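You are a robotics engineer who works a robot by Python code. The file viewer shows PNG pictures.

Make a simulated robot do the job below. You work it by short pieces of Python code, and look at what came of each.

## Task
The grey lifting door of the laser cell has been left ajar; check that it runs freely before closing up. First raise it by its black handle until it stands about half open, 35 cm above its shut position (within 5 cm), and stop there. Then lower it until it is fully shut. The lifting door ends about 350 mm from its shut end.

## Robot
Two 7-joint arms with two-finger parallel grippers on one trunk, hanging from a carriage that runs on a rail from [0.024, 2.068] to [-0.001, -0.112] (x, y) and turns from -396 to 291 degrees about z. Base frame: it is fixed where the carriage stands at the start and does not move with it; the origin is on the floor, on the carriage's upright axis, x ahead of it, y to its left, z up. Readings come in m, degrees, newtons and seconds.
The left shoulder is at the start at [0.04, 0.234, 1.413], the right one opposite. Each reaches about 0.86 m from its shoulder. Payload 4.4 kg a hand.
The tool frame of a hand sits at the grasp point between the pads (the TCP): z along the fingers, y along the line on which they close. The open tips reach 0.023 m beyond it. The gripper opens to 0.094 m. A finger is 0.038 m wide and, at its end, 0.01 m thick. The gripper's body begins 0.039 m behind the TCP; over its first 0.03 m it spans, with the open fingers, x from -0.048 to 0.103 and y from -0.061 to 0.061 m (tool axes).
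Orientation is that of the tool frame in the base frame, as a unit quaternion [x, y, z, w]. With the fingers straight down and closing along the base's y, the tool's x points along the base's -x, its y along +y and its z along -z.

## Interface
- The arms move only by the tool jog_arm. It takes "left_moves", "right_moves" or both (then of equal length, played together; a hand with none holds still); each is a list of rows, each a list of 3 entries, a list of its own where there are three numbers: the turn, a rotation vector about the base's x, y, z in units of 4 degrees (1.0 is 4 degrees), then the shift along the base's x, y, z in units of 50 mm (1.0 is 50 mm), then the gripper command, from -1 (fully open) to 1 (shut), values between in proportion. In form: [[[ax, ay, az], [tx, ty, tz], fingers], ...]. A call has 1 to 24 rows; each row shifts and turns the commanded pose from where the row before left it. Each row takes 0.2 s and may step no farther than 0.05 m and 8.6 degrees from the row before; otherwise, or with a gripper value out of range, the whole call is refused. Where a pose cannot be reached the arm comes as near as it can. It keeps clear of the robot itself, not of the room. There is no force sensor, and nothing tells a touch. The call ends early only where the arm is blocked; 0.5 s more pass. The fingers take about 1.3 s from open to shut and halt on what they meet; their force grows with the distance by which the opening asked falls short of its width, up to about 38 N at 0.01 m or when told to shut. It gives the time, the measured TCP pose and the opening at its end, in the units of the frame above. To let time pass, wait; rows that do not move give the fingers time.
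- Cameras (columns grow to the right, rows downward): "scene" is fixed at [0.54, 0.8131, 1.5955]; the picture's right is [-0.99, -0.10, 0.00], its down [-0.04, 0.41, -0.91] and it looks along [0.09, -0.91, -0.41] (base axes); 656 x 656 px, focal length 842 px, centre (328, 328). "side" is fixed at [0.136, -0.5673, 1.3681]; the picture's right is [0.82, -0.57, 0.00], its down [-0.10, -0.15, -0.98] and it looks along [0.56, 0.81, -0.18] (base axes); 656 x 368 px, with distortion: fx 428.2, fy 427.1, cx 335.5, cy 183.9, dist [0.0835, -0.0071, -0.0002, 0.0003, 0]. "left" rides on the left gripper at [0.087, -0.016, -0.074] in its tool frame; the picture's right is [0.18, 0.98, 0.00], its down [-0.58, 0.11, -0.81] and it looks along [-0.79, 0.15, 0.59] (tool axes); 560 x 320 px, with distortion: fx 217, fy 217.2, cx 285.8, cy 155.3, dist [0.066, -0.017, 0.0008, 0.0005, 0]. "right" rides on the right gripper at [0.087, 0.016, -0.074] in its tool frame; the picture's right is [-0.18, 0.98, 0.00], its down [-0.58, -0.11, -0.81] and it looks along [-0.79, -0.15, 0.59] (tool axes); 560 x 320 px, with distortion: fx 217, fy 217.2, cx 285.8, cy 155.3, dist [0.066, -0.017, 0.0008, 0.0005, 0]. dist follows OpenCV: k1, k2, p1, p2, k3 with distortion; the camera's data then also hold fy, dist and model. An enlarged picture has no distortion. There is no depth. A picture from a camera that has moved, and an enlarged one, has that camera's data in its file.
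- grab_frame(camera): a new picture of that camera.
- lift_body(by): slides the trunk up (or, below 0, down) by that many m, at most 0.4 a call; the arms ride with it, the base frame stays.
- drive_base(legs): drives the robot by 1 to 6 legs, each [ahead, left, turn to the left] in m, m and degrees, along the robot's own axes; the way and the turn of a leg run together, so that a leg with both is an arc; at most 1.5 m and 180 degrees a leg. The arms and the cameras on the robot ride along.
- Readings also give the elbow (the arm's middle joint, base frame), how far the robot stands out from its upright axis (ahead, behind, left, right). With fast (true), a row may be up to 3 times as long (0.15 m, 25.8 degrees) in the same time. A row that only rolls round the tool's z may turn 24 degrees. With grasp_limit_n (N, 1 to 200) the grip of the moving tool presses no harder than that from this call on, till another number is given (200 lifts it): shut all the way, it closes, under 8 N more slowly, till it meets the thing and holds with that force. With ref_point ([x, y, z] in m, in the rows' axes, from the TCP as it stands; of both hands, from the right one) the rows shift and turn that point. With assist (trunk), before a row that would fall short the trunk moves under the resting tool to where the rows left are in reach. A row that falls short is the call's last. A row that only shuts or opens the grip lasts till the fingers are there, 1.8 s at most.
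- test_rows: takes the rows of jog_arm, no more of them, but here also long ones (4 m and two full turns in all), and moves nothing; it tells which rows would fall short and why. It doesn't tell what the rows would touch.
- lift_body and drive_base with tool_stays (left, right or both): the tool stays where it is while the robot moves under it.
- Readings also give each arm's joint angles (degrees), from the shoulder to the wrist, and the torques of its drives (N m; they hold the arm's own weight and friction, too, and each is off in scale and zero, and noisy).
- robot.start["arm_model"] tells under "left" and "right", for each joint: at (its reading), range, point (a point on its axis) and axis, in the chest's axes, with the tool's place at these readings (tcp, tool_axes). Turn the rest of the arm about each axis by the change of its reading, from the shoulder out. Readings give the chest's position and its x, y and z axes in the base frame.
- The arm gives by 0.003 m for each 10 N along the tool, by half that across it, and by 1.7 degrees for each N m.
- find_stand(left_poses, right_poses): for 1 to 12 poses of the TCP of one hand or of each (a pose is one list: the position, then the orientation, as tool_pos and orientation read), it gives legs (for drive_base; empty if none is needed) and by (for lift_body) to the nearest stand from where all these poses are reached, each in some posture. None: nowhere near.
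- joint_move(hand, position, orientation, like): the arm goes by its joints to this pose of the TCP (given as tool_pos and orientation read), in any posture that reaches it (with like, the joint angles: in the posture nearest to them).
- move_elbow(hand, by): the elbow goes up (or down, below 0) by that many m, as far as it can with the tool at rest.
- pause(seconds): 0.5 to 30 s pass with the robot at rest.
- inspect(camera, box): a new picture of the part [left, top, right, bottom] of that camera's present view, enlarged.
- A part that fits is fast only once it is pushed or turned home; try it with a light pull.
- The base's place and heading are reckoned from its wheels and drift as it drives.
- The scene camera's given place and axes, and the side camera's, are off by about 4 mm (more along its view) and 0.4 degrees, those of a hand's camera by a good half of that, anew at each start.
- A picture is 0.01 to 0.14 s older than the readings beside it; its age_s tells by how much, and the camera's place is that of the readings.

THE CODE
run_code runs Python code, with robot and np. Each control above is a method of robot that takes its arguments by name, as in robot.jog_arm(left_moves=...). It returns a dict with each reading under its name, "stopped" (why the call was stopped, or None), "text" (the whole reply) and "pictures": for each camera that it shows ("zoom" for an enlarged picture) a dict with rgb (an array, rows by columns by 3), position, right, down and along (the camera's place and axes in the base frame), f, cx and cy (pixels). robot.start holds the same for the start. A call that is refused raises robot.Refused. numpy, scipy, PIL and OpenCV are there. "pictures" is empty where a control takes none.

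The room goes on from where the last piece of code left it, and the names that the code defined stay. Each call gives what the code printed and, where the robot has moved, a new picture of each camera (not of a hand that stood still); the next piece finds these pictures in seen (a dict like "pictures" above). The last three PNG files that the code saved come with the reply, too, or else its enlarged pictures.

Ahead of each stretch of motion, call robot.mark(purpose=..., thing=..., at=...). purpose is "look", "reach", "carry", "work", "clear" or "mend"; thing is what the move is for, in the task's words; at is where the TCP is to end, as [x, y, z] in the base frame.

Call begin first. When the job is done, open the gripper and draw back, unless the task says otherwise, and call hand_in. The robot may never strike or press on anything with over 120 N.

Request:
begin()

```text
The code runs in /workdir/runs/start0.
t: 0.0
left_tool_pos: [0.5291, 0.3259, 1.4863]
left_orientation: [0.0, 1.0, 0.001, 0.0]
left_width: 0.0942
left_joint angles: [-35.8, 139.2, 43.0, 87.4, 128.1, -87.8, 29.1]
left_joint torques: [16.53, 6.82, 6.86, -5.3, -0.01, -0.06, 0.02]
left_elbow: [0.2332, 0.4634, 1.6434]
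right_tool_pos: [0.564, -0.1539, 1.4506]
right_orientation: [0.0, 1.0, 0.001, 0.0]
right_width: 0.094
right_joint angles: [109.0, 30.0, -87.1, 82.9, -74.8, 104.1, -124.7]
right_joint torques: [18.02, -0.4, 9.27, -3.8, 0.14, 0.24, -0.02]
right_elbow: [0.3597, -0.3929, 1.5229]
trunk travel left (down, up): [-0.55, 0.22]
robot x, y, heading: [-0.0019, 0.0017, -0.1]
stands out: [0.618, 0.094, 0.547, 0.466]
chest position: [-0.0005, 0.0004, 1.4133]
chest axes: [[1.0, 0.0, 0.0], [0.0, 1.0, 0.0], [0.0, 0.0, 1.0]]
at 0 s; pictures: scene, right, left, side
```

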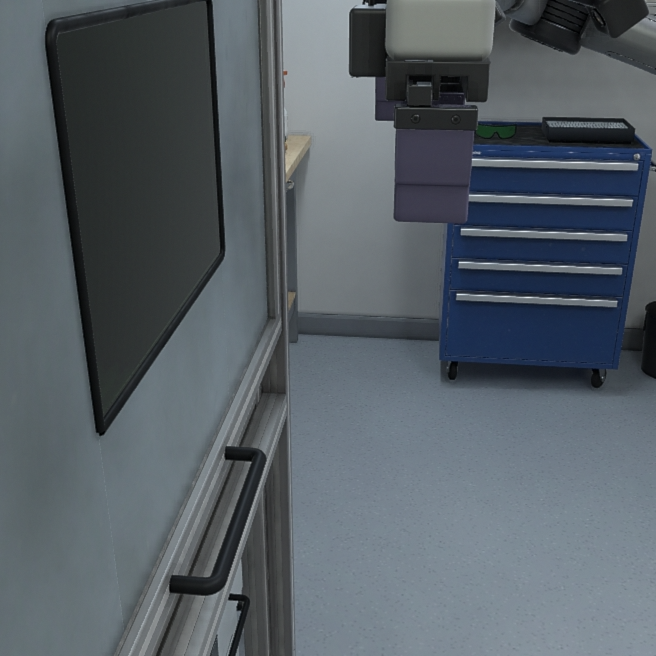

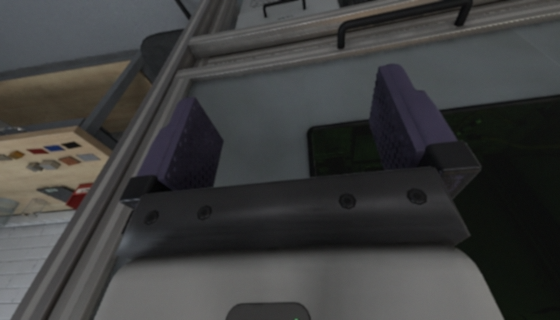

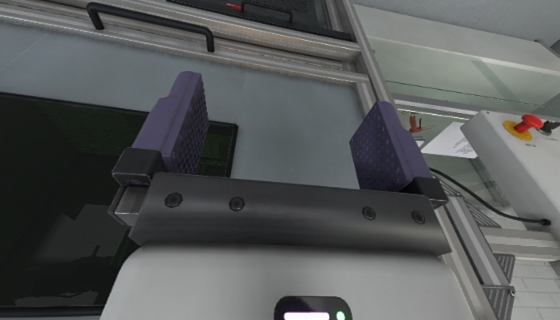

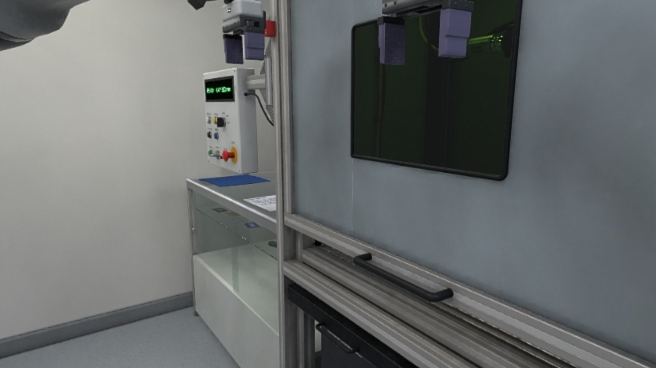

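```python
import json
from PIL import Image
s=robot.start
print({k:v for k,v in s.items() if k not in('pictures',)})
for k,p in s['pictures'].items():
    print(k,{a:(b if a!='rgb' else b.shape) for a,b in p.items()})
z1=robot.inspect(camera='scene',box=[130,400,330,600])
z2=robot.inspect(camera='side',box=[270,190,490,340])
z3=robot.inspect(camera='scene',box=[110,500,266,656])
for z in (z1,z2,z3):
    print({a:(b if a!='rgb' else b.shape) for a,b in z['pictures']['zoom'].items()})
```

```text
{'stopped': None, 'text': 't: 0.0\nleft_tool_pos: [0.5291, 0.3259, 1.4863]\nleft_orientation: [0.0, 1.0, 0.001, 0.0]\nleft_width: 0.0942\nleft_joint angles: [-35.8, 139.2, 43.0, 87.4, 128.1, -87.8, 29.1]\nleft_joint torques: [16.53, 6.82, 6.86, -5.3, -0.01, -0.06, 0.02]\nleft_elbow: [0.2332, 0.4634, 1.6434]\nright_tool_pos: [0.564, -0.1539, 1.4506]\nright_orientation: [0.0, 1.0, 0.001, 0.0]\nright_width: 0.094\nright_joint angles: [109.0, 30.0, -87.1, 82.9, -74.8, 104.1, -124.7]\nright_joint torques: [18.02, -0.4, 9.27, -3.8, 0.14, 0.24, -0.02]\nright_elbow: [0.3597, -0.3929, 1.5229]\ntrunk travel left (down, up): [-0.55, 0.22]\nrobot x, y, heading: [-0.0019, 0.0017, -0.1]\nstands out: [0.618, 0.094, 0.547, 0.466]\nchest position: [-0.0005, 0.0004, 1.4133]\nchest axes: [[1.0, 0.0, 0.0], [0.0, 1.0, 0.0], [0.0, 0.0, 1.0]]', 't': 0.0, 'left_tool_pos': [0.5291, 0.3259, 1.4863], 'left_orientation': [0.0, 1.0, 0.001, 0.0], 'left_width': 0.0942, 'left_joint angles': [-35.8, 139.2, 43.0, 87.4, 128.1, -87.8, 29.1], 'left_joint torques': [16.53, 6.82, 6.86, -5.3, -0.01, -0.06, 0.02], 'left_elbow': [0.2332, 0.4634, 1.6434], 'right_tool_pos': [0.564, -0.1539, 1.4506], 'right_orientation': [0.0, 1.0, 0.001, 0.0], 'right_width': 0.094, 'right_joint angles': [109.0, 30.0, -87.1, 82.9, -74.8, 104.1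, -124.7], 'right_joint torques': [18.02, -0.4, 9.27, -3.8, 0.14, 0.24, -0.02], 'right_elbow': [0.3597, -0.3929, 1.5229], 'trunk travel left (down, up)': [-0.55, 0.22], 'robot x, y, heading': [-0.0019, 0.0017, -0.1], 'stands out': [0.618, 0.094, 0.547, 0.466], 'chest position': [-0.0005, 0.0004, 1.4133], 'chest axes': [[1.0, 0.0, 0.0], [0.0, 1.0, 0.0], [0.0, 0.0, 1.0]], 'arm_model': {'left': {'at': [-35.76, 139.22, 42.99, 87.41, 128.11, -87.8, 29.13], 'range': [[-66.0, 170.0], [-23.0, 147.0], [-147.0, 147.0], [2.0, 144.0], [-164.0, 164.0], [-115.0, 115.0], [-172.0, 172.0]], 'point': [[0.04, 0.1614, 0.0], [0.04, 0.2343, 0.0], [0.0897, 0.3077, 0.0691], [0.2324, 0.4628, 0.2281], [0.336, 0.4333, 0.2434], [0.5292, 0.3256, 0.2349], [0.5292, 0.3256, 0.1799]], 'axis': [[0.0, -1.0, 0.0], [0.8115, 0.0, -0.5844], [-0.4425, -0.6531, -0.6145], [0.2742, 0.5539, -0.7862], [-0.8729, 0.4863, 0.0382], [-0.4867, -0.8736, -0.0001], [-0.0002, -0.0001, 1.0]], 'slides': [False, False, False, False, False, False, False], 'tcp': [0.5292, 0.3256, 0.0729], 'tool_axes': [[-1.0, -0.0002, -0.0002], [-0.0002, 1.0, 0.0001], [0.0002, 0.0001, -1.0]]}, 'right': {'at': [109.01, 29.95, -87.08, 82.91, -74.81, 104.07, -124.71], 'range': [[-66.0, 170.0], [-23.0, 147.0], [-147.0, 147.0], [2.0, 144.0], [-164.0, 164.0], [-115.0, 115.0], [-172.0, 172.0]], 'point': [[0.04, -0.1614, 0.0], [0.04, -0.2344, 0.0], [0.132, -0.2904, 0.0317], [0.361, -0.3943, 0.1123], [0.4422, -0.3301, 0.1456], [0.5645, -0.1537, 0.1996], [0.5645, -0.1536, 0.1446]], 'axis': [[0.0, -1.0, 0.0], [0.3257, 0.0, -0.9455], [0.8192, -0.4993, 0.2822], [-0.3493, -0.0441, 0.936], [0.5525, 0.7971, 0.2438], [-0.8219, 0.5697, 0.0], [0.0004, 0.0005, -1.0]], 'slides': [False, False, False, False, False, False, False], 'tcp': [0.5646, -0.1536, 0.0376], 'tool_axes':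 [[-1.0, 0.0003, -0.0004], [0.0003, 1.0, 0.0005], [0.0004, 0.0005, -1.0]]}}}
scene {'position': array([0.54  , 0.8131, 1.5955]), 'right': array([-0.9946, -0.1037,  0.    ]), 'down': array([-0.0429,  0.4112, -0.9105]), 'along': array([ 0.0944, -0.9056, -0.4134]), 'f': 841.6, 'cx': 328.0, 'cy': 328.0, 'age_s': 0.081, 'rgb': (656, 656, 3)}
right {'position': array([ 0.4776, -0.137 ,  1.5251]), 'right': array([0.185 , 0.9828, 0.0019]), 'down': array([ 0.5803, -0.1108,  0.8068]), 'along': array([ 0.7931, -0.1482, -0.5909]), 'f': 217.0, 'cx': 285.8, 'cy': 155.3, 'fy': 217.2, 'dist': array([ 0.066 , -0.017 ,  0.0008,  0.0005,  0.    ]), 'model': 'radial', 'age_s': 0.081, 'rgb': (320, 560, 3)}
left {'position': array([0.4433, 0.3101, 1.5586]), 'right': array([-1.844e-01,  9.829e-01, -2.000e-04]), 'down': array([0.5816, 0.1093, 0.8061]), 'along': array([ 0.7923,  0.1485, -0.5918]), 'f': 217.0, 'cx': 285.8, 'cy': 155.3, 'fy': 217.2, 'dist': array([ 0.066 , -0.017 ,  0.0008,  0.0005,  0.    ]), 'model': 'radial', 'age_s': 0.09, 'rgb': (320, 560, 3)}
side {'position': array([ 0.136 , -0.5673,  1.3681]), 'right': array([ 0.8201, -0.5722,  0.    ]), 'down': array([-0.1014, -0.1454, -0.9842]), 'along': array([ 0.5631,  0.8071, -0.1773]), 'f': 428.2, 'cx': 335.5, 'cy': 183.9, 'fy': 427.1, 'dist': array([ 0.0835, -0.0071, -0.0002,  0.0003,  0.    ]), 'model': 'radial', 'age_s': 0.075, 'rgb': (368, 656, 3)}
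{'position': array([0.54  , 0.8131, 1.5955]), 'right': array([-0.9946, -0.1037,  0.    ]), 'down': array([-0.0429,  0.4112, -0.9105]), 'along': array([ 0.0944, -0.9056, -0.4134]), 'f': 2760.5, 'cx': 649.4, 'cy': -236.2, 'age_s': 0.081, 'rgb': (656, 656, 3)}
{'position': array([ 0.136 , -0.5673,  1.3681]), 'right': array([ 0.8201, -0.5722,  0.    ]), 'down': array([-0.1014, -0.1454, -0.9842]), 'along': array([ 0.5631,  0.8071, -0.1773]), 'f': 1074.7, 'cx': 218.2, 'cy': -15.4, 'age_s': 0.075, 'rgb': (373, 656, 3)}
{'position': array([0.54  , 0.8131, 1.5955]), 'right': array([-0.9946, -0.1037,  0.    ]), 'down': array([-0.0429,  0.4112, -0.9105]), 'along': array([ 0.0944, -0.9056, -0.4134]), 'f': 3539.1, 'cx': 916.7, 'cy': -723.3, 'age_s': 0.081, 'rgb': (656, 656, 3)}
at 0 s; pictures: 002_zoom.png, 003_zoom.png, 004_zoom.png
```

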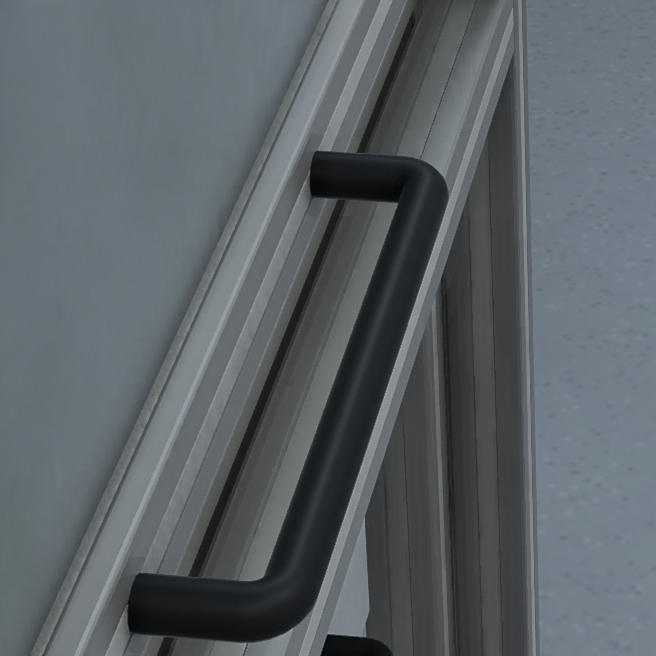

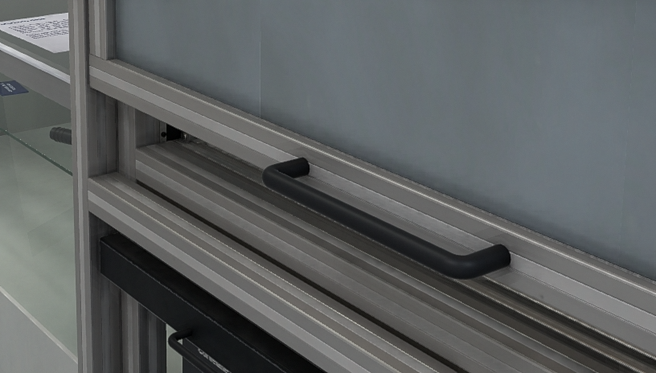

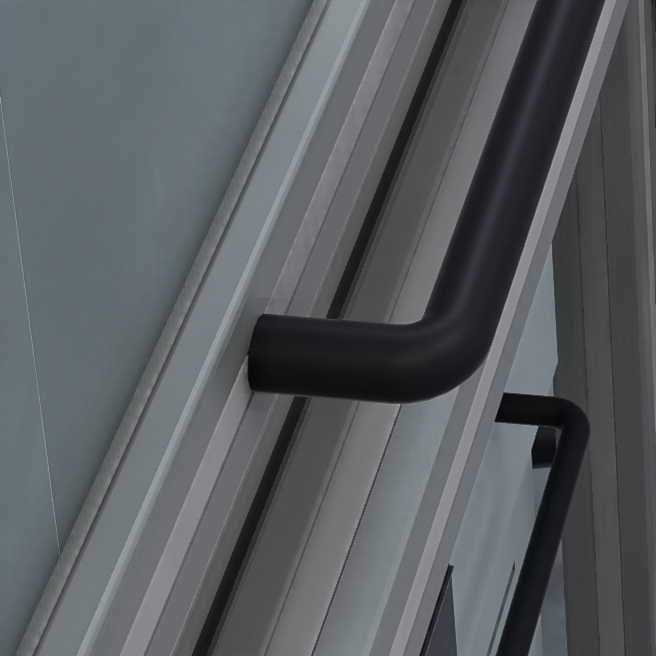

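```python
Z={}
Z['s1']=z1['pictures']['zoom'];Z['d1']=z2['pictures']['zoom'];Z['s2']=z3['pictures']['zoom']
Z['d2']=robot.inspect(camera='side',box=[265,195,375,305])['pictures']['zoom']
Z['s3']=robot.inspect(camera='scene',box=[215,300,335,420])['pictures']['zoom']
Z['l1']=robot.inspect(camera='left',box=[60,0,400,120])['pictures']['zoom']
for k in ('d2','s3','l1'):
    print(k,{a:(b if a!='rgb' else b.shape) for a,b in Z[k].items()})
```

```text
d2 {'position': array([ 0.136 , -0.5673,  1.3681]), 'right': array([ 0.8201, -0.5722,  0.    ]), 'down': array([-0.1014, -0.1454, -0.9842]), 'along': array([ 0.5631,  0.8071, -0.1773]), 'f': 1459.0, 'cx': 380.5, 'cy': -38.0, 'age_s': 0.075, 'rgb': (373, 656, 3)}
s3 {'position': array([0.54  , 0.8131, 1.5955]), 'right': array([-0.9946, -0.1037,  0.    ]), 'down': array([-0.0429,  0.4112, -0.9105]), 'along': array([ 0.0944, -0.9056, -0.4134]), 'f': 4600.8, 'cx': 617.7, 'cy': 153.1, 'age_s': 0.081, 'rgb': (656, 656, 3)}
l1 {'position': array([0.4433, 0.3101, 1.5586]), 'right': array([-1.844e-01,  9.829e-01, -2.000e-04]), 'down': array([0.5816, 0.1093, 0.8061]), 'along': array([ 0.7923,  0.1485, -0.5918]), 'f': 370.8, 'cx': 368.3, 'cy': 274.9, 'age_s': 0.09, 'rgb': (318, 560, 3)}
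at 0 s; pictures: 005_zoom.png, 006_zoom.png, 007_zoom.png
```

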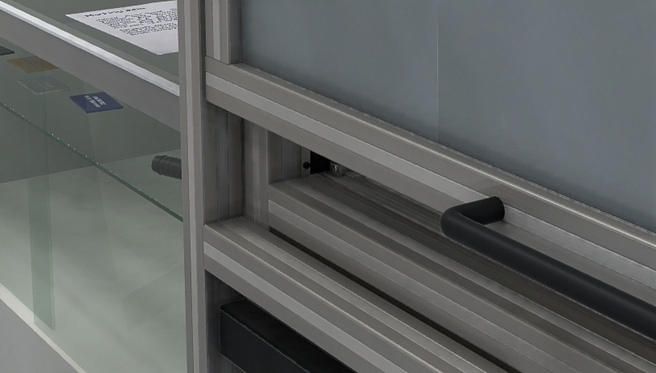

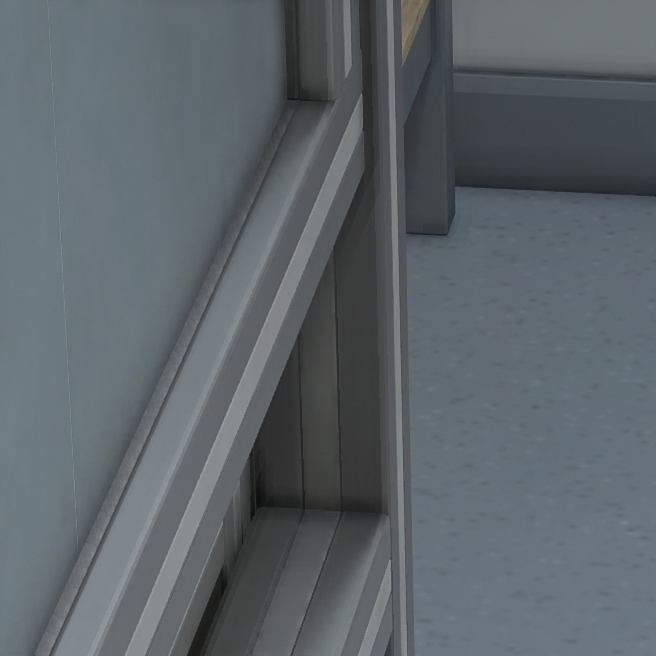

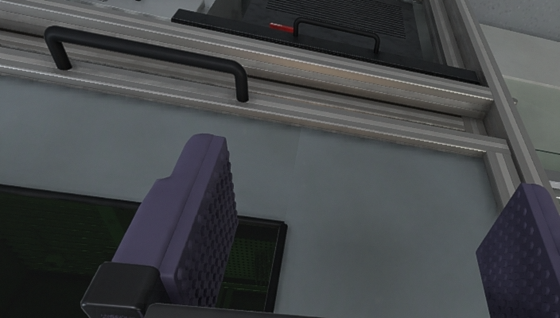

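```python
import cv2
def ray(p,uv):
    u,v=uv
    if 'dist' in p:
        K=np.array([[p['f'],0,p['cx']],[0,p.get('fy',p['f']),p['cy']],[0,0,1]])
        x,y=cv2.undistortPoints(np.array([[[u,v]]],float),K,np.array(p['dist']))[0,0]
    else:
        x,y=(u-p['cx'])/p['f'],(v-p['cy'])/p['f']
    d=np.array(p['along'])+x*np.array(p['right'])+y*np.array(p['down'])
    return np.array(p['position']),d/np.linalg.norm(d)
def tri(obs):
    A=np.zeros((3,3));b=np.zeros(3);R=[]
    for p,uv in obs:
        o,d=ray(p,uv);M=np.eye(3)-np.outer(d,d);A+=M;b+=M@o;R.append((o,M))
    X=np.linalg.solve(A,b)
    return X,[round(float(np.linalg.norm(M@(X-o))),4) for o,M in R]
def proj(p,X):
    d=np.array(X)-p['position'];x,y,z=d@p['right'],d@p['down'],d@p['along']
    x/=z;y/=z
    if 'dist' in p:
        k1,k2,p1,p2,k3=p['dist'];r2=x*x+y*y;s=1+k1*r2+k2*r2*r2+k3*r2**3
        x,y=x*s+2*p1*x*y+p2*(r2+2*x*x),y*s+p1*(r2+2*y*y)+2*p2*x*y
    return np.array([p['cx']+p['f']*x,p['cy']+p.get('fy',p['f'])*y])
def onplane(p,uv,n,P0):
    o,d=ray(p,uv);n=np.array(n,float);return o+d*((np.array(P0)-o)@n)/(d@n)
np.set_printoptions(precision=4,suppress=True)
pts={'R foot':[(Z['s1'],(313,174)),(Z['d1'],(503,256)),(Z['l1'],(64,66))],
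'R corner':[(Z['s1'],(428,178)),(Z['d1'],(462,270)),(Z['l1'],(52,32))],
'L foot':[(Z['s1'],(131,603)),(Z['d1'],(303,166)),(Z['l1'],(243,99))],
'L corner':[(Z['s1'],(290,612)),(Z['d1'],(266,177)),(Z['l1'],(240,66))]}
for k,o in pts.items():
    print(k,tri(o),tri(o[:2]))
Z['r1']=robot.inspect(camera='right',box=[160,0,500,110])['pictures']['zoom']
Z['l2']=robot.inspect(camera='left',box=[280,10,400,100])['pictures']['zoom']
Z['d3']=robot.inspect(camera='side',box=[270,200,340,290])['pictures']['zoom']
```

```text
R foot (array([ 0.7589, -0.0592,  1.0195]), [0.0008, 0.0027, 0.0019]) (array([ 0.7583, -0.0587,  1.0189]), [0.0018, 0.0018])
R corner (array([ 0.715 , -0.0572,  1.0197]), [0.0024, 0.0029, 0.002]) (array([ 0.7136, -0.0586,  1.0197]), [0.0023, 0.0023])
L foot (array([0.7607, 0.1815, 1.021 ]), [0.0024, 0.0043, 0.002]) (array([0.7601, 0.1824, 1.0206]), [0.0033, 0.0033])
L corner (array([0.7137, 0.1798, 1.0201]), [0.0018, 0.003, 0.0015]) (array([0.7128, 0.1793, 1.0198]), [0.0023, 0.0023])
at 0 s; pictures: 008_zoom.png, 009_zoom.png, 010_zoom.png
```

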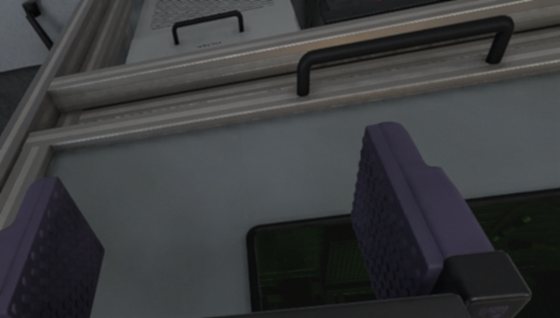

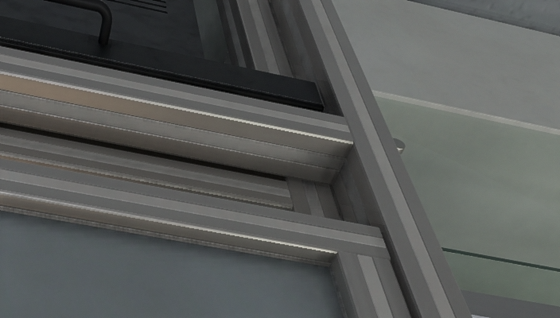

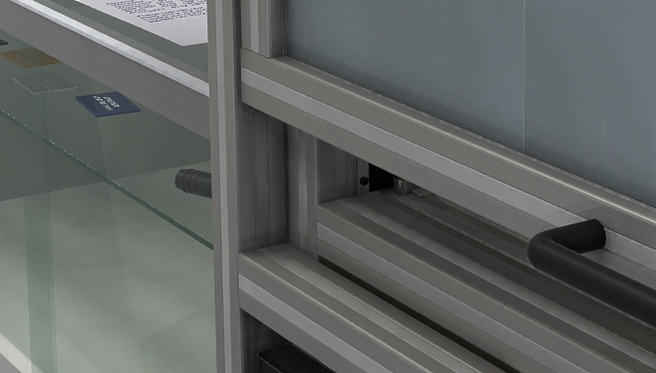

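```python
pts['R foot'].append((Z['r1'],(303,94)));pts['R corner'].append((Z['r1'],(303,60)))
pts['L foot'].append((Z['r1'],(493,60)));pts['L corner'].append((Z['r1'],(507,23)))
for k,o in pts.items(): print(k,tri(o))
X=[1,0,0];F=[0.7595,0,0]
print('door rail top, L',onplane(Z['d3'],(241,48),X,F),'bottom',onplane(Z['d3'],(241,101),X,F))
print('door rail top, R',onplane(Z['s3'],(337,100),X,F),'bottom',onplane(Z['s3'],(364,165),X,F), onplane(Z['s3'],(270,405),X,F))
print('sill corner L',tri([(Z['d3'],(239,253)),(Z['l2'],(353,143))]))
print('sill back corner L',tri([(Z['d3'],(287,243)),(Z['l2'],(331,184))]))
print('door rail top inner corner',tri([(Z['d3'],(270,58)),(Z['l2'],(338,253))]))
print('sill corner R',tri([(Z['s3'],(388,516)),(Z['r1'],(49,91))]))
print('sill back corner R',tri([(Z['s3'],(258,508)),(Z['r1'],(57,112))]))
print('door rail top inner corner R',tri([(Z['s3'],(335,100)),(Z['r1'],(50,145))]))
for k in ('left','right'):
    print(k, s['arm_model'][k]['range'])
```

```text
R foot (array([ 0.7599, -0.0593,  1.0198]), [0.0005, 0.0036, 0.0012, 0.0029])
R corner (array([ 0.7159, -0.0583,  1.0194]), [0.0022, 0.0036, 0.0021, 0.0026])
L foot (array([0.7614, 0.181 , 1.0207]), [0.0019, 0.0049, 0.0015, 0.0016])
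L corner (array([0.7154, 0.1795, 1.0202]), [0.0015, 0.0045, 0.0003, 0.0046])
door rail top, L [0.7595 0.6115 1.0402] bottom [0.7595 0.6134 0.9979]
door rail top, R [ 0.7595 -0.4624  1.0271] bottom [ 0.7595 -0.5098  0.9836] [ 0.7595 -0.3358  0.9874]
sill corner L (array([0.7582, 0.6112, 0.8774]), [0.0042, 0.0042])
sill back corner L (array([0.7988, 0.6085, 0.8779]), [0.0036, 0.0036])
door rail top inner corner (array([0.7633, 0.5657, 1.0429]), [0.0038, 0.0038])
sill corner R (array([ 0.752 , -0.4771,  0.8759]), [0.0033, 0.0033])
sill back corner R (array([ 0.7951, -0.4868,  0.8703]), [0.0018, 0.0018])
door rail top inner corner R (array([ 0.7566, -0.4314,  1.0421]), [0.0022, 0.0022])
left [[-66.0, 170.0], [-23.0, 147.0], [-147.0, 147.0], [2.0, 144.0], [-164.0, 164.0], [-115.0, 115.0], [-172.0, 172.0]]
right [[-66.0, 170.0], [-23.0, 147.0], [-147.0, 147.0], [2.0, 144.0], [-164.0, 164.0], [-115.0, 115.0], [-172.0, 172.0]]
at 0 s; pictures: none, as the robot has not moved
```

```python
from scipy.spatial.transform import Rotation as Rot, Slerp
from scipy.optimize import least_squares
def Rtool(sign,pitch=0):
    z=np.array([np.cos(np.radians(pitch)),0,-np.sin(np.radians(pitch))]);x=np.array([0,sign,0.]);y=np.cross(z,x)
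    return Rot.from_matrix(np.c_[x,y,z])
for hand in('left','right'):
    for sg in(1,-1):
        q=list(Rtool(sg).as_quat())
        P=[[0.62,0.06,1.02]+q,[0.715,0.06,1.02]+q,[0.715,0.06,1.25]+q,[0.715,0.06,0.89]+q,[0.6,0.06,0.9]+q]
        r=robot.find_stand(**{hand+'_poses':P})
        print(hand,sg,r['text'] if r else r)
def fk(hand,q):
    m=s['arm_model'][hand];R=np.eye(3);t=np.zeros(3);pts=[]
    for a0,a,p,ax in zip(m['at'],q,m['point'],m['axis']):
        p=np.array(p);ax=np.array(ax)/np.linalg.norm(ax)
        pts.append(R@p+t)
        Ri=Rot.from_rotvec(ax*np.radians(a-a0)).as_matrix()
        t=R@(p-Ri@p)+t;R=R@Ri
    return R@np.array(m['tcp'])+t,R@np.array(m['tool_axes']).T,pts
def ik(hand,pos,R,q0,chest):
    m=s['arm_model'][hand];lo,hi=np.array(m['range']).T
    def f(q):
        p,Rm,_=fk(hand,q)
        return np.r_[(p+chest-pos)*1000,Rot.from_matrix(Rm@R.as_matrix().T).as_rotvec()*300,(q-q0)*0.02]
    r=least_squares(f,np.clip(q0,lo+3.01,hi-3.01),bounds=(lo+3,hi-3))
    return r.x,np.linalg.norm(r.fun[:6])
for hand in('left','right'):
  for sg in(1,-1):
    for dz in(-0.2,-0.3):
        chest=np.array([0,0,1.4133+dz]);q=np.array(s[hand+'_joint angles']);p0=np.array(s[hand+'_tool_pos'])+[0,0,dz]
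        sl=Slerp([0,1],Rot.concatenate([Rot.from_quat(s[hand+'_orientation']),Rtool(sg)]))
        e=0
        for u in np.linspace(0,1,15):
            q,er=ik(hand,p0+(np.array([0.62,0.06,1.02])-p0)*u,sl(u),q,chest);e=max(e,er)
        print(hand,sg,dz,'pre',q.round(0),round(e,1))
        p0=np.array([0.62,0.06,1.02])
        for p1 in([0.715,0.06,1.02],[0.715,0.06,1.25],[0.715,0.06,0.89]):
            e=0
            for u in np.linspace(0,1,6):
                q,er=ik(hand,p0+(np.array(p1)-p0)*u,Rtool(sg),q,chest);e=max(e,er)
            p0=np.array(p1);print('    ',p1,q.round(0),round(e,1),'elbow',(fk(hand,q)[2][3]+chest).round(2))
```

```text
left 1 legs: []
by: -0.3
left -1 legs: []
by: -0.3
right 1 legs: [[0.0, 0.0, 15.0]]
by: -0.3
right -1 legs: [[0.0, 0.0, 15.0]]
by: -0.3
left 1 -0.2 pre [-63. 144.  41. 123.  -6. -66.  39.] 162.0
     [0.715, 0.06, 1.02] [-63. 144.  42. 112.  -5. -55.  39.] 193.8 elbow [0.33 0.44 1.34]
     [0.715, 0.06, 1.25] [-63. 144.  64. 106.  11. -56.  16.] 193.8 elbow [0.33 0.43 1.35]
     [0.715, 0.06, 0.89] [-63. 144.  32. 114. -12. -53.  48.] 270.7 elbow [0.33 0.44 1.33]
left 1 -0.3 pre [-63. 144.  51. 122.   1. -69.  30.] 112.2
     [0.715, 0.06, 1.02] [-63. 144.  51. 110.   1. -56.  30.] 146.5 elbow [0.33 0.43 1.24]
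     [0.715, 0.06, 1.25] [-63. 144.  75. 102.  20. -55.   3.] 146.5 elbow [0.33 0.43 1.25]
     [0.715, 0.06, 0.89] [-63. 144.  39. 113.  -7. -54.  41.] 210.1 elbow [0.33 0.44 1.23]
left -1 -0.2 pre [-63. 144.  58. 112.  33. -52. 169.] 242.6
     [0.715, 0.06, 1.02] [-63. 144.  55. 102.  36. -40. 169.] 250.7 elbow [0.33 0.43 1.34]
     [0.715, 0.06, 1.25] [-63. 144.  72. 100.  31. -52. 169.] 250.7 elbow [0.33 0.43 1.35]
     [0.715, 0.06, 0.89] [-63. 144.  47. 102.  39. -32. 169.] 328.2 elbow [0.33 0.44 1.34]
left -1 -0.3 pre [-63. 144.  66. 113.  32. -59. 169.] 186.7
     [0.715, 0.06, 1.02] [-63. 144.  63. 102.  34. -46. 169.] 196.2 elbow [0.33 0.43 1.25]
     [0.715, 0.06, 1.25] [-63. 144.  80.  99.  30. -54. 169.] 196.2 elbow [0.33 0.43 1.25]
     [0.715, 0.06, 0.89] [-63. 144.  53. 102.  36. -38. 169.] 267.9 elbow [0.33 0.43 1.24]
right 1 -0.2 pre [ 104.  -13. -144.   88. -161.   84.   54.] 8.4
     [0.715, 0.06, 1.02] [  98.  -13. -144.   65. -161.   68.   47.] 12.7 elbow [ 0.4  -0.13  1.24]
     [0.715, 0.06, 1.25] [ 123.   -7. -137.   75. -148.   59.   36.] 12.7 elbow [ 0.36 -0.16  1.39]
     [0.715, 0.06, 0.89] [  79.  -18. -144.   44. -161.   62.   42.] 51.8 elbow [ 0.38 -0.1   1.12]
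right 1 -0.3 pre [ 112.   -5. -132.   95. -161.   84.   43.] 0.0
     [0.715, 0.06, 1.02] [ 107.   -8. -137.   74. -161.   67.   41.] 0.0 elbow [ 0.4  -0.16  1.2 ]
     [0.715, 0.06, 1.25] [ 127.   -4. -128.   71. -141.   55.   21.] 0.0 elbow [ 0.35 -0.18  1.32]
     [0.715, 0.06, 0.89] [  94.  -14. -144.   62. -161.   67.   46.] 21.6 elbow [ 0.4  -0.13  1.11]
right -1 -0.2 pre [ 104.  -13. -144.   88. -161.   84. -126.] 2.4
     [0.715, 0.06, 1.02] [  98.  -13. -144.   65. -161.   68. -133.] 12.8 elbow [ 0.4  -0.13  1.24]
     [0.715, 0.06, 1.25] [ 123.   -7. -137.   75. -148.   59. -144.] 12.8 elbow [ 0.36 -0.16  1.39]
     [0.715, 0.06, 0.89] [  79.  -18. -144.   44. -161.   62. -138.] 51.9 elbow [ 0.38 -0.1   1.12]
right -1 -0.3 pre [ 112.   -5. -132.   95. -161.   84. -137.] 0.0
     [0.715, 0.06, 1.02] [ 107.   -8. -137.   74. -161.   67. -139.] 0.0 elbow [ 0.4  -0.16  1.2 ]
     [0.715, 0.06, 1.25] [ 127.   -4. -128.   71. -141.   55. -159.] 0.0 elbow [ 0.35 -0.18  1.32]
     [0.715, 0.06, 0.89] [  94.  -14. -144.   62. -161.   67. -134.] 21.6 elbow [ 0.4  -0.13  1.11]
at 0 s; pictures: scene, side
```

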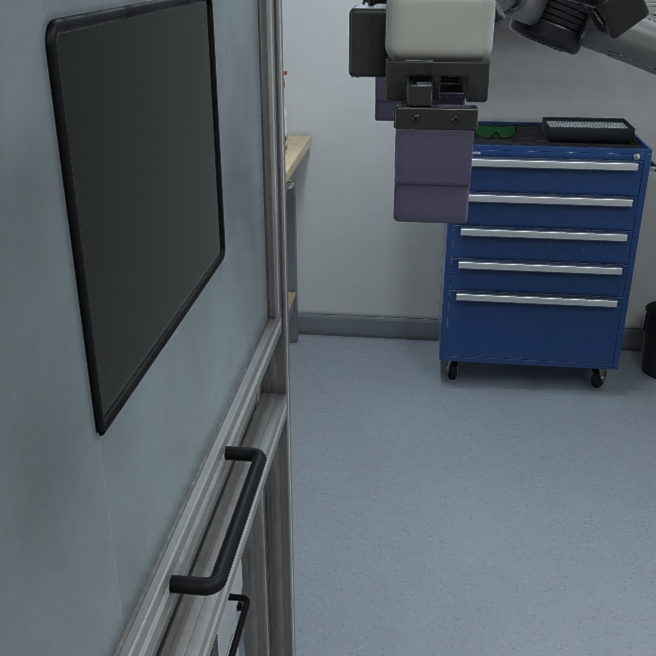

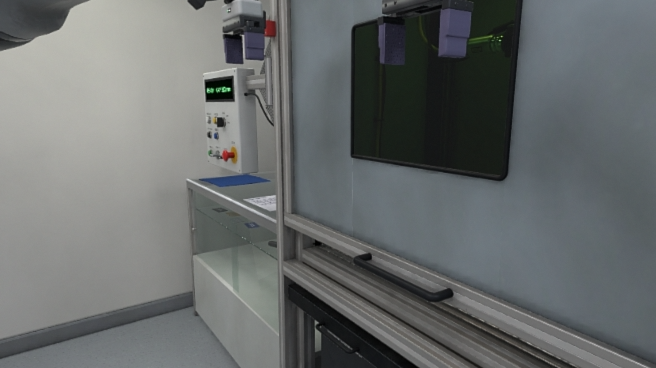

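```python
def rows_from(poses,grip):
    out=[]
    for i,((p0,R0),(p1,R1)) in enumerate(zip(poses[:-1],poses[1:])):
        g=grip[i] if np.ndim(grip) else grip
        out.append([list(map(float,np.degrees((R1*R0.inv()).as_rotvec())/4)),list(map(float,(np.array(p1)-np.array(p0))/0.05)),float(g)])
    return out
R0=Rot.from_quat(s['right_orientation']);p0=np.array(s['right_tool_pos'])
for sg in(1,-1):
  for dz in(0.3,0.35,0.4):
    Rg=Rtool(sg)
    W=[(p0,R0)]+[(np.array(p)+[0,0,dz],Rg) for p in([0.62,0.05,1.02],[0.715,0.05,1.02],[0.715,0.05,1.25],[0.715,0.05,0.89],[0.6,0.05,0.9])]
    r=robot.test_rows(right_moves=rows_from(W,-1))
    print(sg,dz,r['text'])
# swivel families
rng=np.random.default_rng(0)
for hand in('right',):
  lo,hi=np.array(s['arm_model'][hand]['range']).T
  for z in(0.9,1.25):
    sol=[]
    for i in range(25):
        q,e=ik(hand,np.array([0.715,0.05,z]),Rtool(-1),rng.uniform(lo,hi),np.array([0,0,1.1133]))
        if e<1: sol.append(np.r_[q,fk(hand,q)[2][3]*100])
    print(z);print(np.array(sorted(sol,key=lambda a:a[0])).round(0))
```

```text
1 0.3 right hand would fall short: row 4 (row 4: joint 3, 5 at its end (1 is at the shoulder); short by 0.012 m and 1.0 degrees; another posture of the arm reaches the last pose; with assist the robot looks for a place from which the rows are in reach)
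1 0.35 every row is in reach
1 0.4 every row is in reach
-1 0.3 right hand would fall short: row 4 (row 4: joint 3, 5 at its end (1 is at the shoulder); short by 0.013 m and 1.0 degrees; another posture of the arm reaches the last pose; with assist the robot looks for a place from which the rows are in reach)
-1 0.35 every row is in reach
-1 0.4 every row is in reach
0.9
[[  35.  -20.  -20.   65.  113.   30.  149.   27.  -10.  -27.]
 [  35.  -20.  -20.   65.  113.   30.  149.   27.  -10.  -27.]
 [  35.  -20.  -20.   65.  -67.  -30.  -31.   27.  -10.  -27.]
 [  35.  -20.  -20.   65.  -67.  -30.  -31.   27.  -10.  -27.]
 [  39.  -13.  -33.   65.  -60.  -38.  -23.   29.  -14.  -26.]
 [  60.    2.  -77.   65.  -34.  -60.    3.   37.  -22.  -18.]
 [  67.    3.  -89.   65.  154.   64. -169.   39.  -22.  -15.]
 [  73.    2. -101.   65.  -18.  -67.   18.   40.  -22.  -11.]
 [  78.    1. -109.   65.  -12.  -68.   24.   41.  -21.   -9.]
 [  95.  -11. -144.   65.   13.  -68.   49.   40.  -14.    0.]]
1.25
[[  69.  -20.  -21.   72.  151.   62.  119.   38.  -10.  -10.]
 [  69.  -20.  -21.   72.  151.   62.  119.   38.  -10.  -10.]
 [  69.  -20.  -21.   72.  151.   62.  119.   38.  -10.  -10.]
 [  69.  -20.  -21.   72.  -29.  -62.  -61.   38.  -10.  -10.]
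 [  75.  -11.  -36.   72.  161.   67.  131.   40.  -15.   -7.]
 [  75.  -11.  -36.   72.  161.   67.  131.   40.  -15.   -7.]
 [  85.   -1.  -57.   72.   -5.  -70.  -32.   41.  -20.   -2.]
 [  89.    2.  -64.   72.    0.  -71.  -26.   42.  -22.    1.]
 [  98.    5.  -80.   72.   10.  -70.  -14.   41.  -23.    6.]
 [ 116.    4. -108.   72.   27.  -63.    7.   38.  -23.   16.]
 [ 132.   -6. -136.   72.   42.  -51.   28.   33.  -17.   23.]
 [ 135.  -11. -144.   72.   46.  -47.   34.   31.  -15.   24.]]
at 0 s; pictures: scene, side
```

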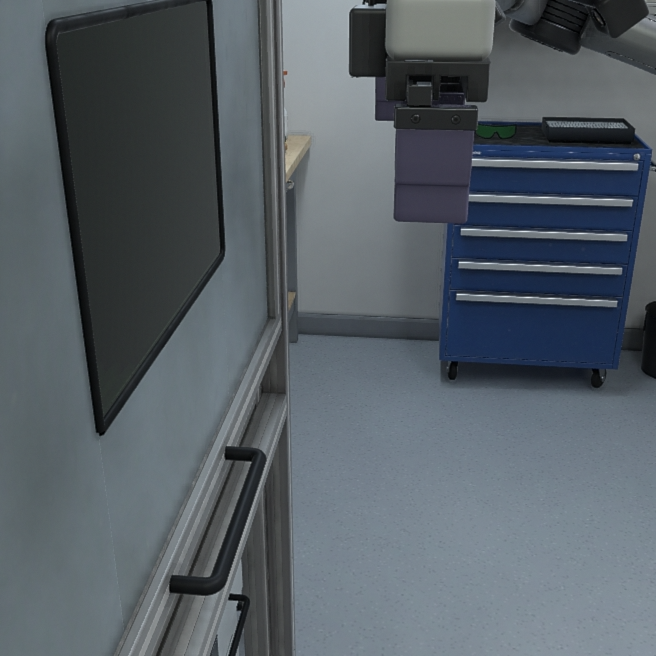

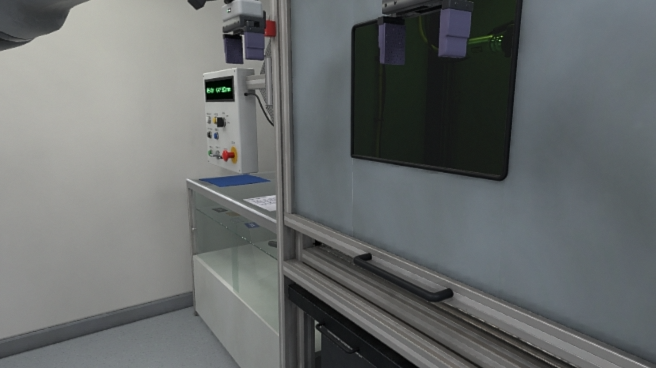

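```python
print('black unit corner',tri([(Z['d3'],(259,357)),(Z['l2'],(325,112))]))
print('black unit handle',tri([(Z['d1'],(172,340)),(Z['l1'],(378,37))]))
print('bar diameter',45/2760.5*np.linalg.norm(np.array([0.74,-0.059,1.02])-Z['s1']['position']))
def sm(n):
    u=np.linspace(0,1,n+1);v=np.minimum(1,np.minimum((u[:-1]+u[1:])/2,1-(u[:-1]+u[1:])/2)/0.22)
    v=np.sin(v*np.pi/2);return np.r_[0,np.cumsum(v)/v.sum()]
def line(pa,Ra,pb,Rb,n):
    sl=Slerp([0,1],Rot.concatenate([Ra,Rb]))
    return [(np.array(pa)+(np.array(pb)-np.array(pa))*u,sl(min(u,1))) for u in sm(n)]
Rg=Rtool(-1)
for dz in(0.35,0.38,0.4):
    off=np.array([0,0,dz])
    A=line(p0,R0,np.array([0.645,0.055,1.02])+off,Rg,18)
    W=A+[(np.array(p)+off,Rg) for p in([0.715,0.055,1.02],[0.715,0.055,1.27],[0.715,0.055,0.88],[0.6,0.055,0.92])]
    rows=rows_from(W,-1)
    print(dz,max(np.linalg.norm(r[0])*4 for r in rows),robot.test_rows(right_moves=rows)['text'])
```

```text
black unit corner (array([0.7749, 0.6102, 0.788 ]), [0.0055, 0.0055])
black unit handle (array([0.7404, 0.3863, 0.7564]), [0.0026, 0.0026])
bar diameter 0.017342099572136335
0.35 7.9221485494109425 every row is in reach
0.38 7.9221485494109425 every row is in reach
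0.4 7.9221485494109425 every row is in reach
at 0 s; pictures: scene, side
```

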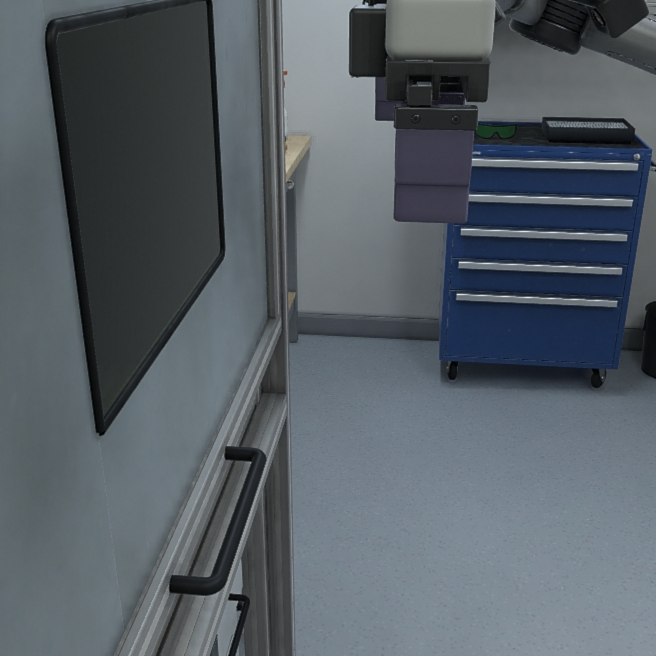

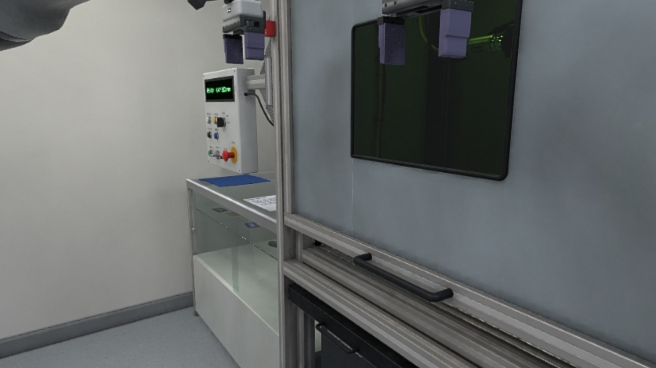

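```python
def show(r):
    print(r['text'])
robot.mark(purpose='reach',thing='black handle of the lifting door',at=[0.715,0.055,1.02])
r=robot.lift_body(by=-0.38);show(r)
assert not r['stopped']
A=line(r['right_tool_pos'],Rot.from_quat(r['right_orientation']),[0.645,0.055,1.02],Rg,18)
rows=rows_from(A,-1)
t=robot.test_rows(right_moves=rows)['text'];print(t)
assert 'every row is in reach' in t
r=robot.jog_arm(right_moves=rows);show(r)
```

```text
t: 5.3
left_tool_pos: [0.5289, 0.3252, 1.1064]
left_orientation: [0.0, 1.0, 0.001, 0.0]
left_width: 0.0942
left_joint angles: [-35.8, 139.2, 43.2, 87.4, 128.0, -87.9, 29.2]
left_joint torques: [15.85, 6.76, 6.73, -5.07, -0.1, 0.02, 0.06]
left_elbow: [0.2305, 0.4634, 1.2611]
right_tool_pos: [0.5653, -0.1536, 1.0711]
right_orientation: [0.0, 1.0, 0.001, 0.0]
right_width: 0.094
right_joint angles: [109.1, 29.9, -87.0, 82.8, -74.8, 104.2, -124.8]
right_joint torques: [17.77, 0.09, 8.91, -4.04, 0.1, 0.22, 0.05]
right_elbow: [0.3602, -0.3941, 1.1439]
trunk travel left (down, up): [-0.17, 0.6]
robot x, y, heading: [-0.0019, 0.0017, -0.1]
stands out: [0.618, 0.094, 0.547, 0.466]
chest position: [0.0004, 0.0002, 1.0339]
chest axes: [[1.0, 0.0, -0.0001], [0.0, 1.0, 0.0], [0.0001, 0.0, 1.0]]
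every row is in reach
t: 9.4
left_tool_pos: [0.5287, 0.3254, 1.1057]
left_orientation: [0.0, 1.0, 0.001, 0.0]
left_width: 0.0942
left_joint angles: [-35.9, 139.2, 43.1, 87.4, 128.0, -87.8, 29.2]
left_joint torques: [16.2, 6.56, 6.92, -5.29, -0.01, -0.06, 0.01]
left_elbow: [0.2343, 0.4628, 1.2626]
right_tool_pos: [0.6444, 0.0561, 1.0198]
right_orientation: [-0.499, 0.499, -0.501, 0.502]
right_width: 0.094
right_joint angles: [116.6, -0.2, -126.1, 92.8, -158.4, 77.5, -145.6]
right_joint torques: [17.82, 3.83, 7.51, -7.54, -0.39, 0.79, -0.03]
right_elbow: [0.3825, -0.2094, 1.1833]
right joints allow a turn about the tool's z of: [320.0, -40.0]
trunk travel left (down, up): [-0.17, 0.6]
robot x, y, heading: [-0.0019, 0.0017, -0.1]
stands out: [0.668, 0.094, 0.547, 0.304]
chest position: [0.0004, 0.0004, 1.034]
chest axes: [[1.0, 0.0, -0.0001], [0.0, 1.0, 0.0002], [0.0001, -0.0002, 1.0]]
at 9 s; pictures: scene, right, left, side
```

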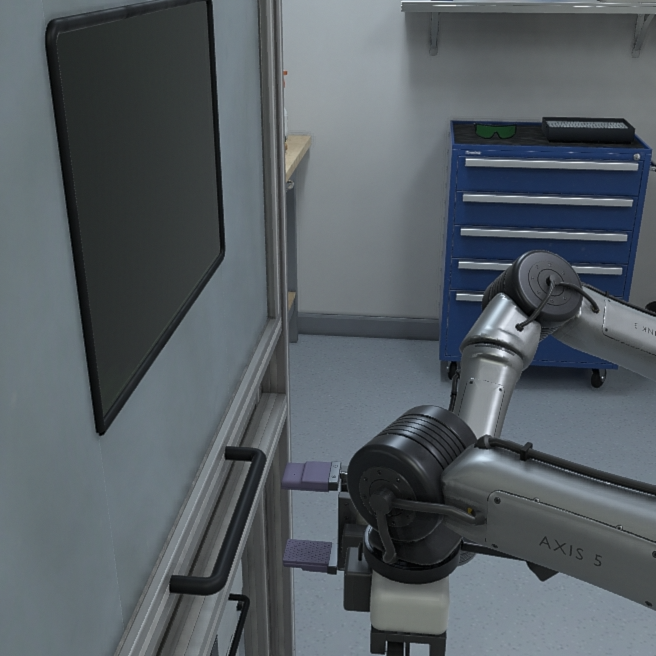

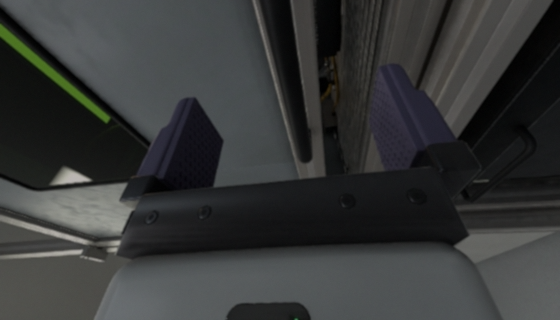

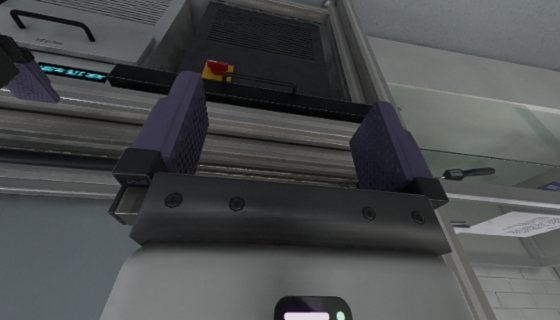

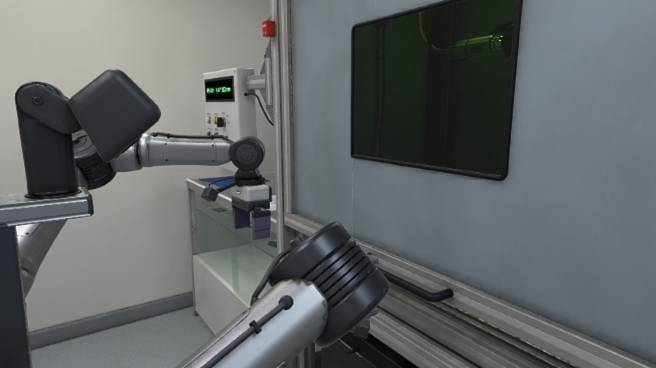

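```python
def overlay(p,segs,name,sc=1):
    im=np.ascontiguousarray(cv2.resize(p['rgb'],None,fx=sc,fy=sc,interpolation=cv2.INTER_CUBIC))
    im=(255*(im/255.)**0.65).astype(np.uint8)
    for a,b,c in segs:
        for u in np.linspace(0,1,25):
            X=np.array(a)+(np.array(b)-np.array(a))*u
            d=X-p['position']
            if d@p['along']<0.5*np.linalg.norm(d): continue
            uv=(proj(p,X)+0.5)*sc-0.5
            cv2.circle(im,(int(round(uv[0])),int(round(uv[1]))),1,c,-1)
    Image.fromarray(im).save(name)
def bar(z): return [([0.715,-0.058,z],[0.715,0.18,z],(255,0,0)),([0.715,0.18,z],[0.76,0.18,z],(255,0,0)),([0.715,-0.058,z],[0.76,-0.058,z],(255,0,0))]
sill=[([0.757,-0.48,0.876],[0.757,0.61,0.876],(0,255,0))]
zr=robot.inspect(camera='right',box=[170,0,470,200])['pictures']['zoom']
overlay(zr,bar(1.02)+sill,'o_r.png',2)
zl=robot.inspect(camera='left',box=[0,30,400,230])['pictures']['zoom']
overlay(zl,bar(1.02)+sill,'o_l.png',2)
zs=robot.inspect(camera='scene',box=[120,380,396,656])['pictures']['zoom']
tcp=np.array(r['right_tool_pos'])
overlay(zs,bar(1.02)+sill+[(tcp+[0.023,-0.019,0.047],tcp+[0.023,0.019,0.047],(255,255,0)),(tcp+[0.023,-0.019,-0.047],tcp+[0.023,0.019,-0.047],(255,255,0))],'o_s.png',1)
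```

```text
at 9 s; pictures: o_r.png, o_l.png, o_s.png
```

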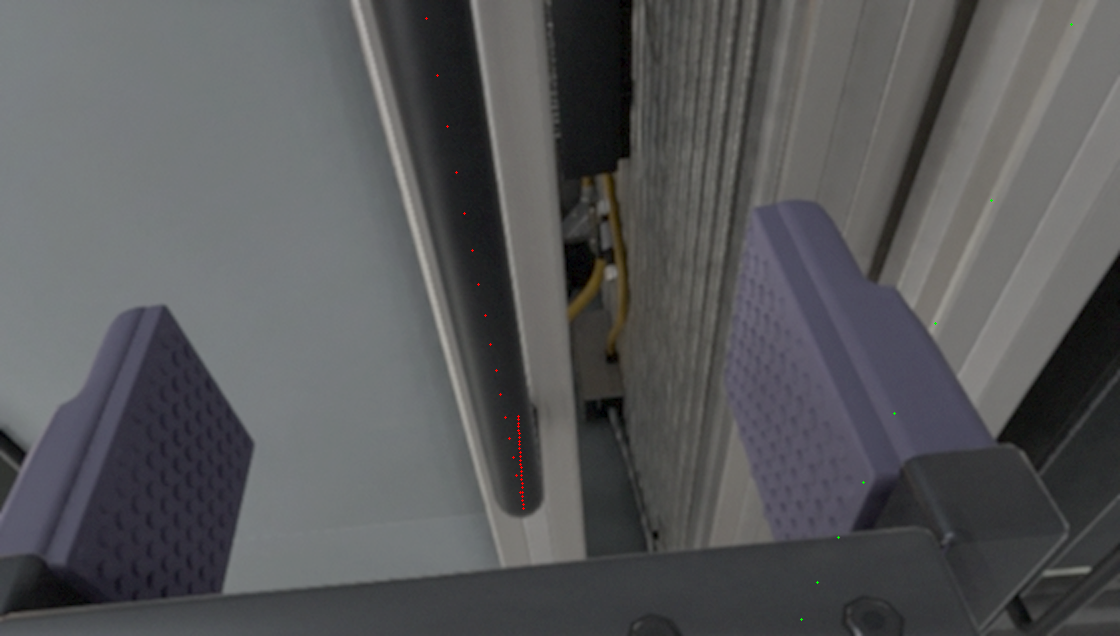

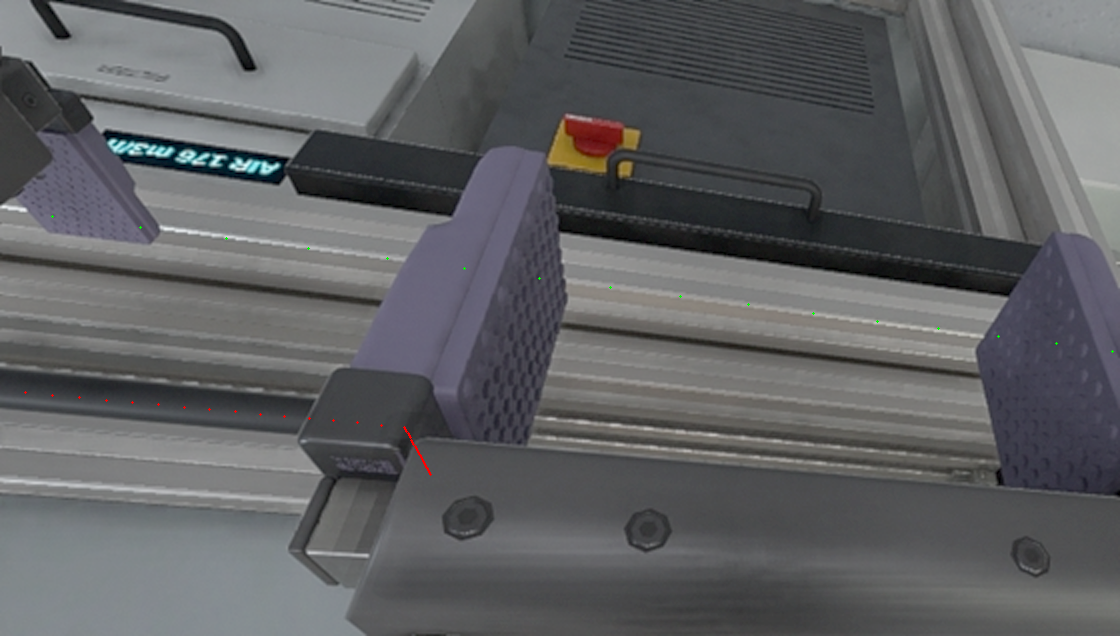

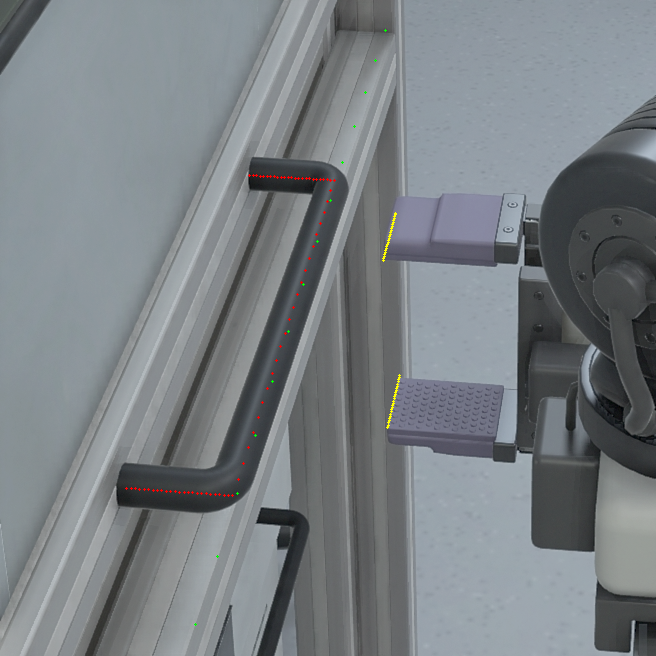

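```python
robot.mark(purpose='reach',thing='black handle of the lifting door',at=[0.716,0.055,1.02])
A=line([0.645,0.055,1.02],Rg,[0.716,0.055,1.02],Rg,5)
rows=rows_from(A,[-0.8,-0.6,-0.4,-0.2,0.0])+[[[0,0,0],[0,0,0],1]]
r=robot.jog_arm(right_moves=rows);show(r)
```

```text
t: 11.8
left_tool_pos: [0.5288, 0.3252, 1.1056]
left_orientation: [0.0, 1.0, 0.001, 0.0]
left_width: 0.0942
left_joint angles: [-35.9, 139.1, 43.1, 87.5, 128.0, -87.8, 29.2]
left_joint torques: [16.4, 6.81, 6.89, -5.23, -0.01, -0.06, 0.02]
left_elbow: [0.2343, 0.4628, 1.2626]
right_tool_pos: [0.7152, 0.0547, 1.02]
right_orientation: [-0.498, 0.499, -0.501, 0.501]
right_width: 0.0179
right_joint angles: [112.5, -2.4, -128.0, 76.6, -159.2, 65.8, -148.3]
right_joint torques: [19.0, 2.6, 6.26, -7.1, -0.26, 0.66, -0.1]
right_elbow: [0.393, -0.1949, 1.1612]
right joints allow a turn about the tool's z of: [320.0, -40.0]
trunk travel left (down, up): [-0.17, 0.6]
robot x, y, heading: [-0.0019, 0.0017, -0.1]
stands out: [0.739, 0.094, 0.547, 0.301]
chest position: [0.0006, 0.0002, 1.0341]
chest axes: [[1.0, 0.0, 0.0001], [0.0, 1.0, 0.0], [-0.0001, 0.0, 1.0]]
at 12 s; pictures: scene, right, side
```

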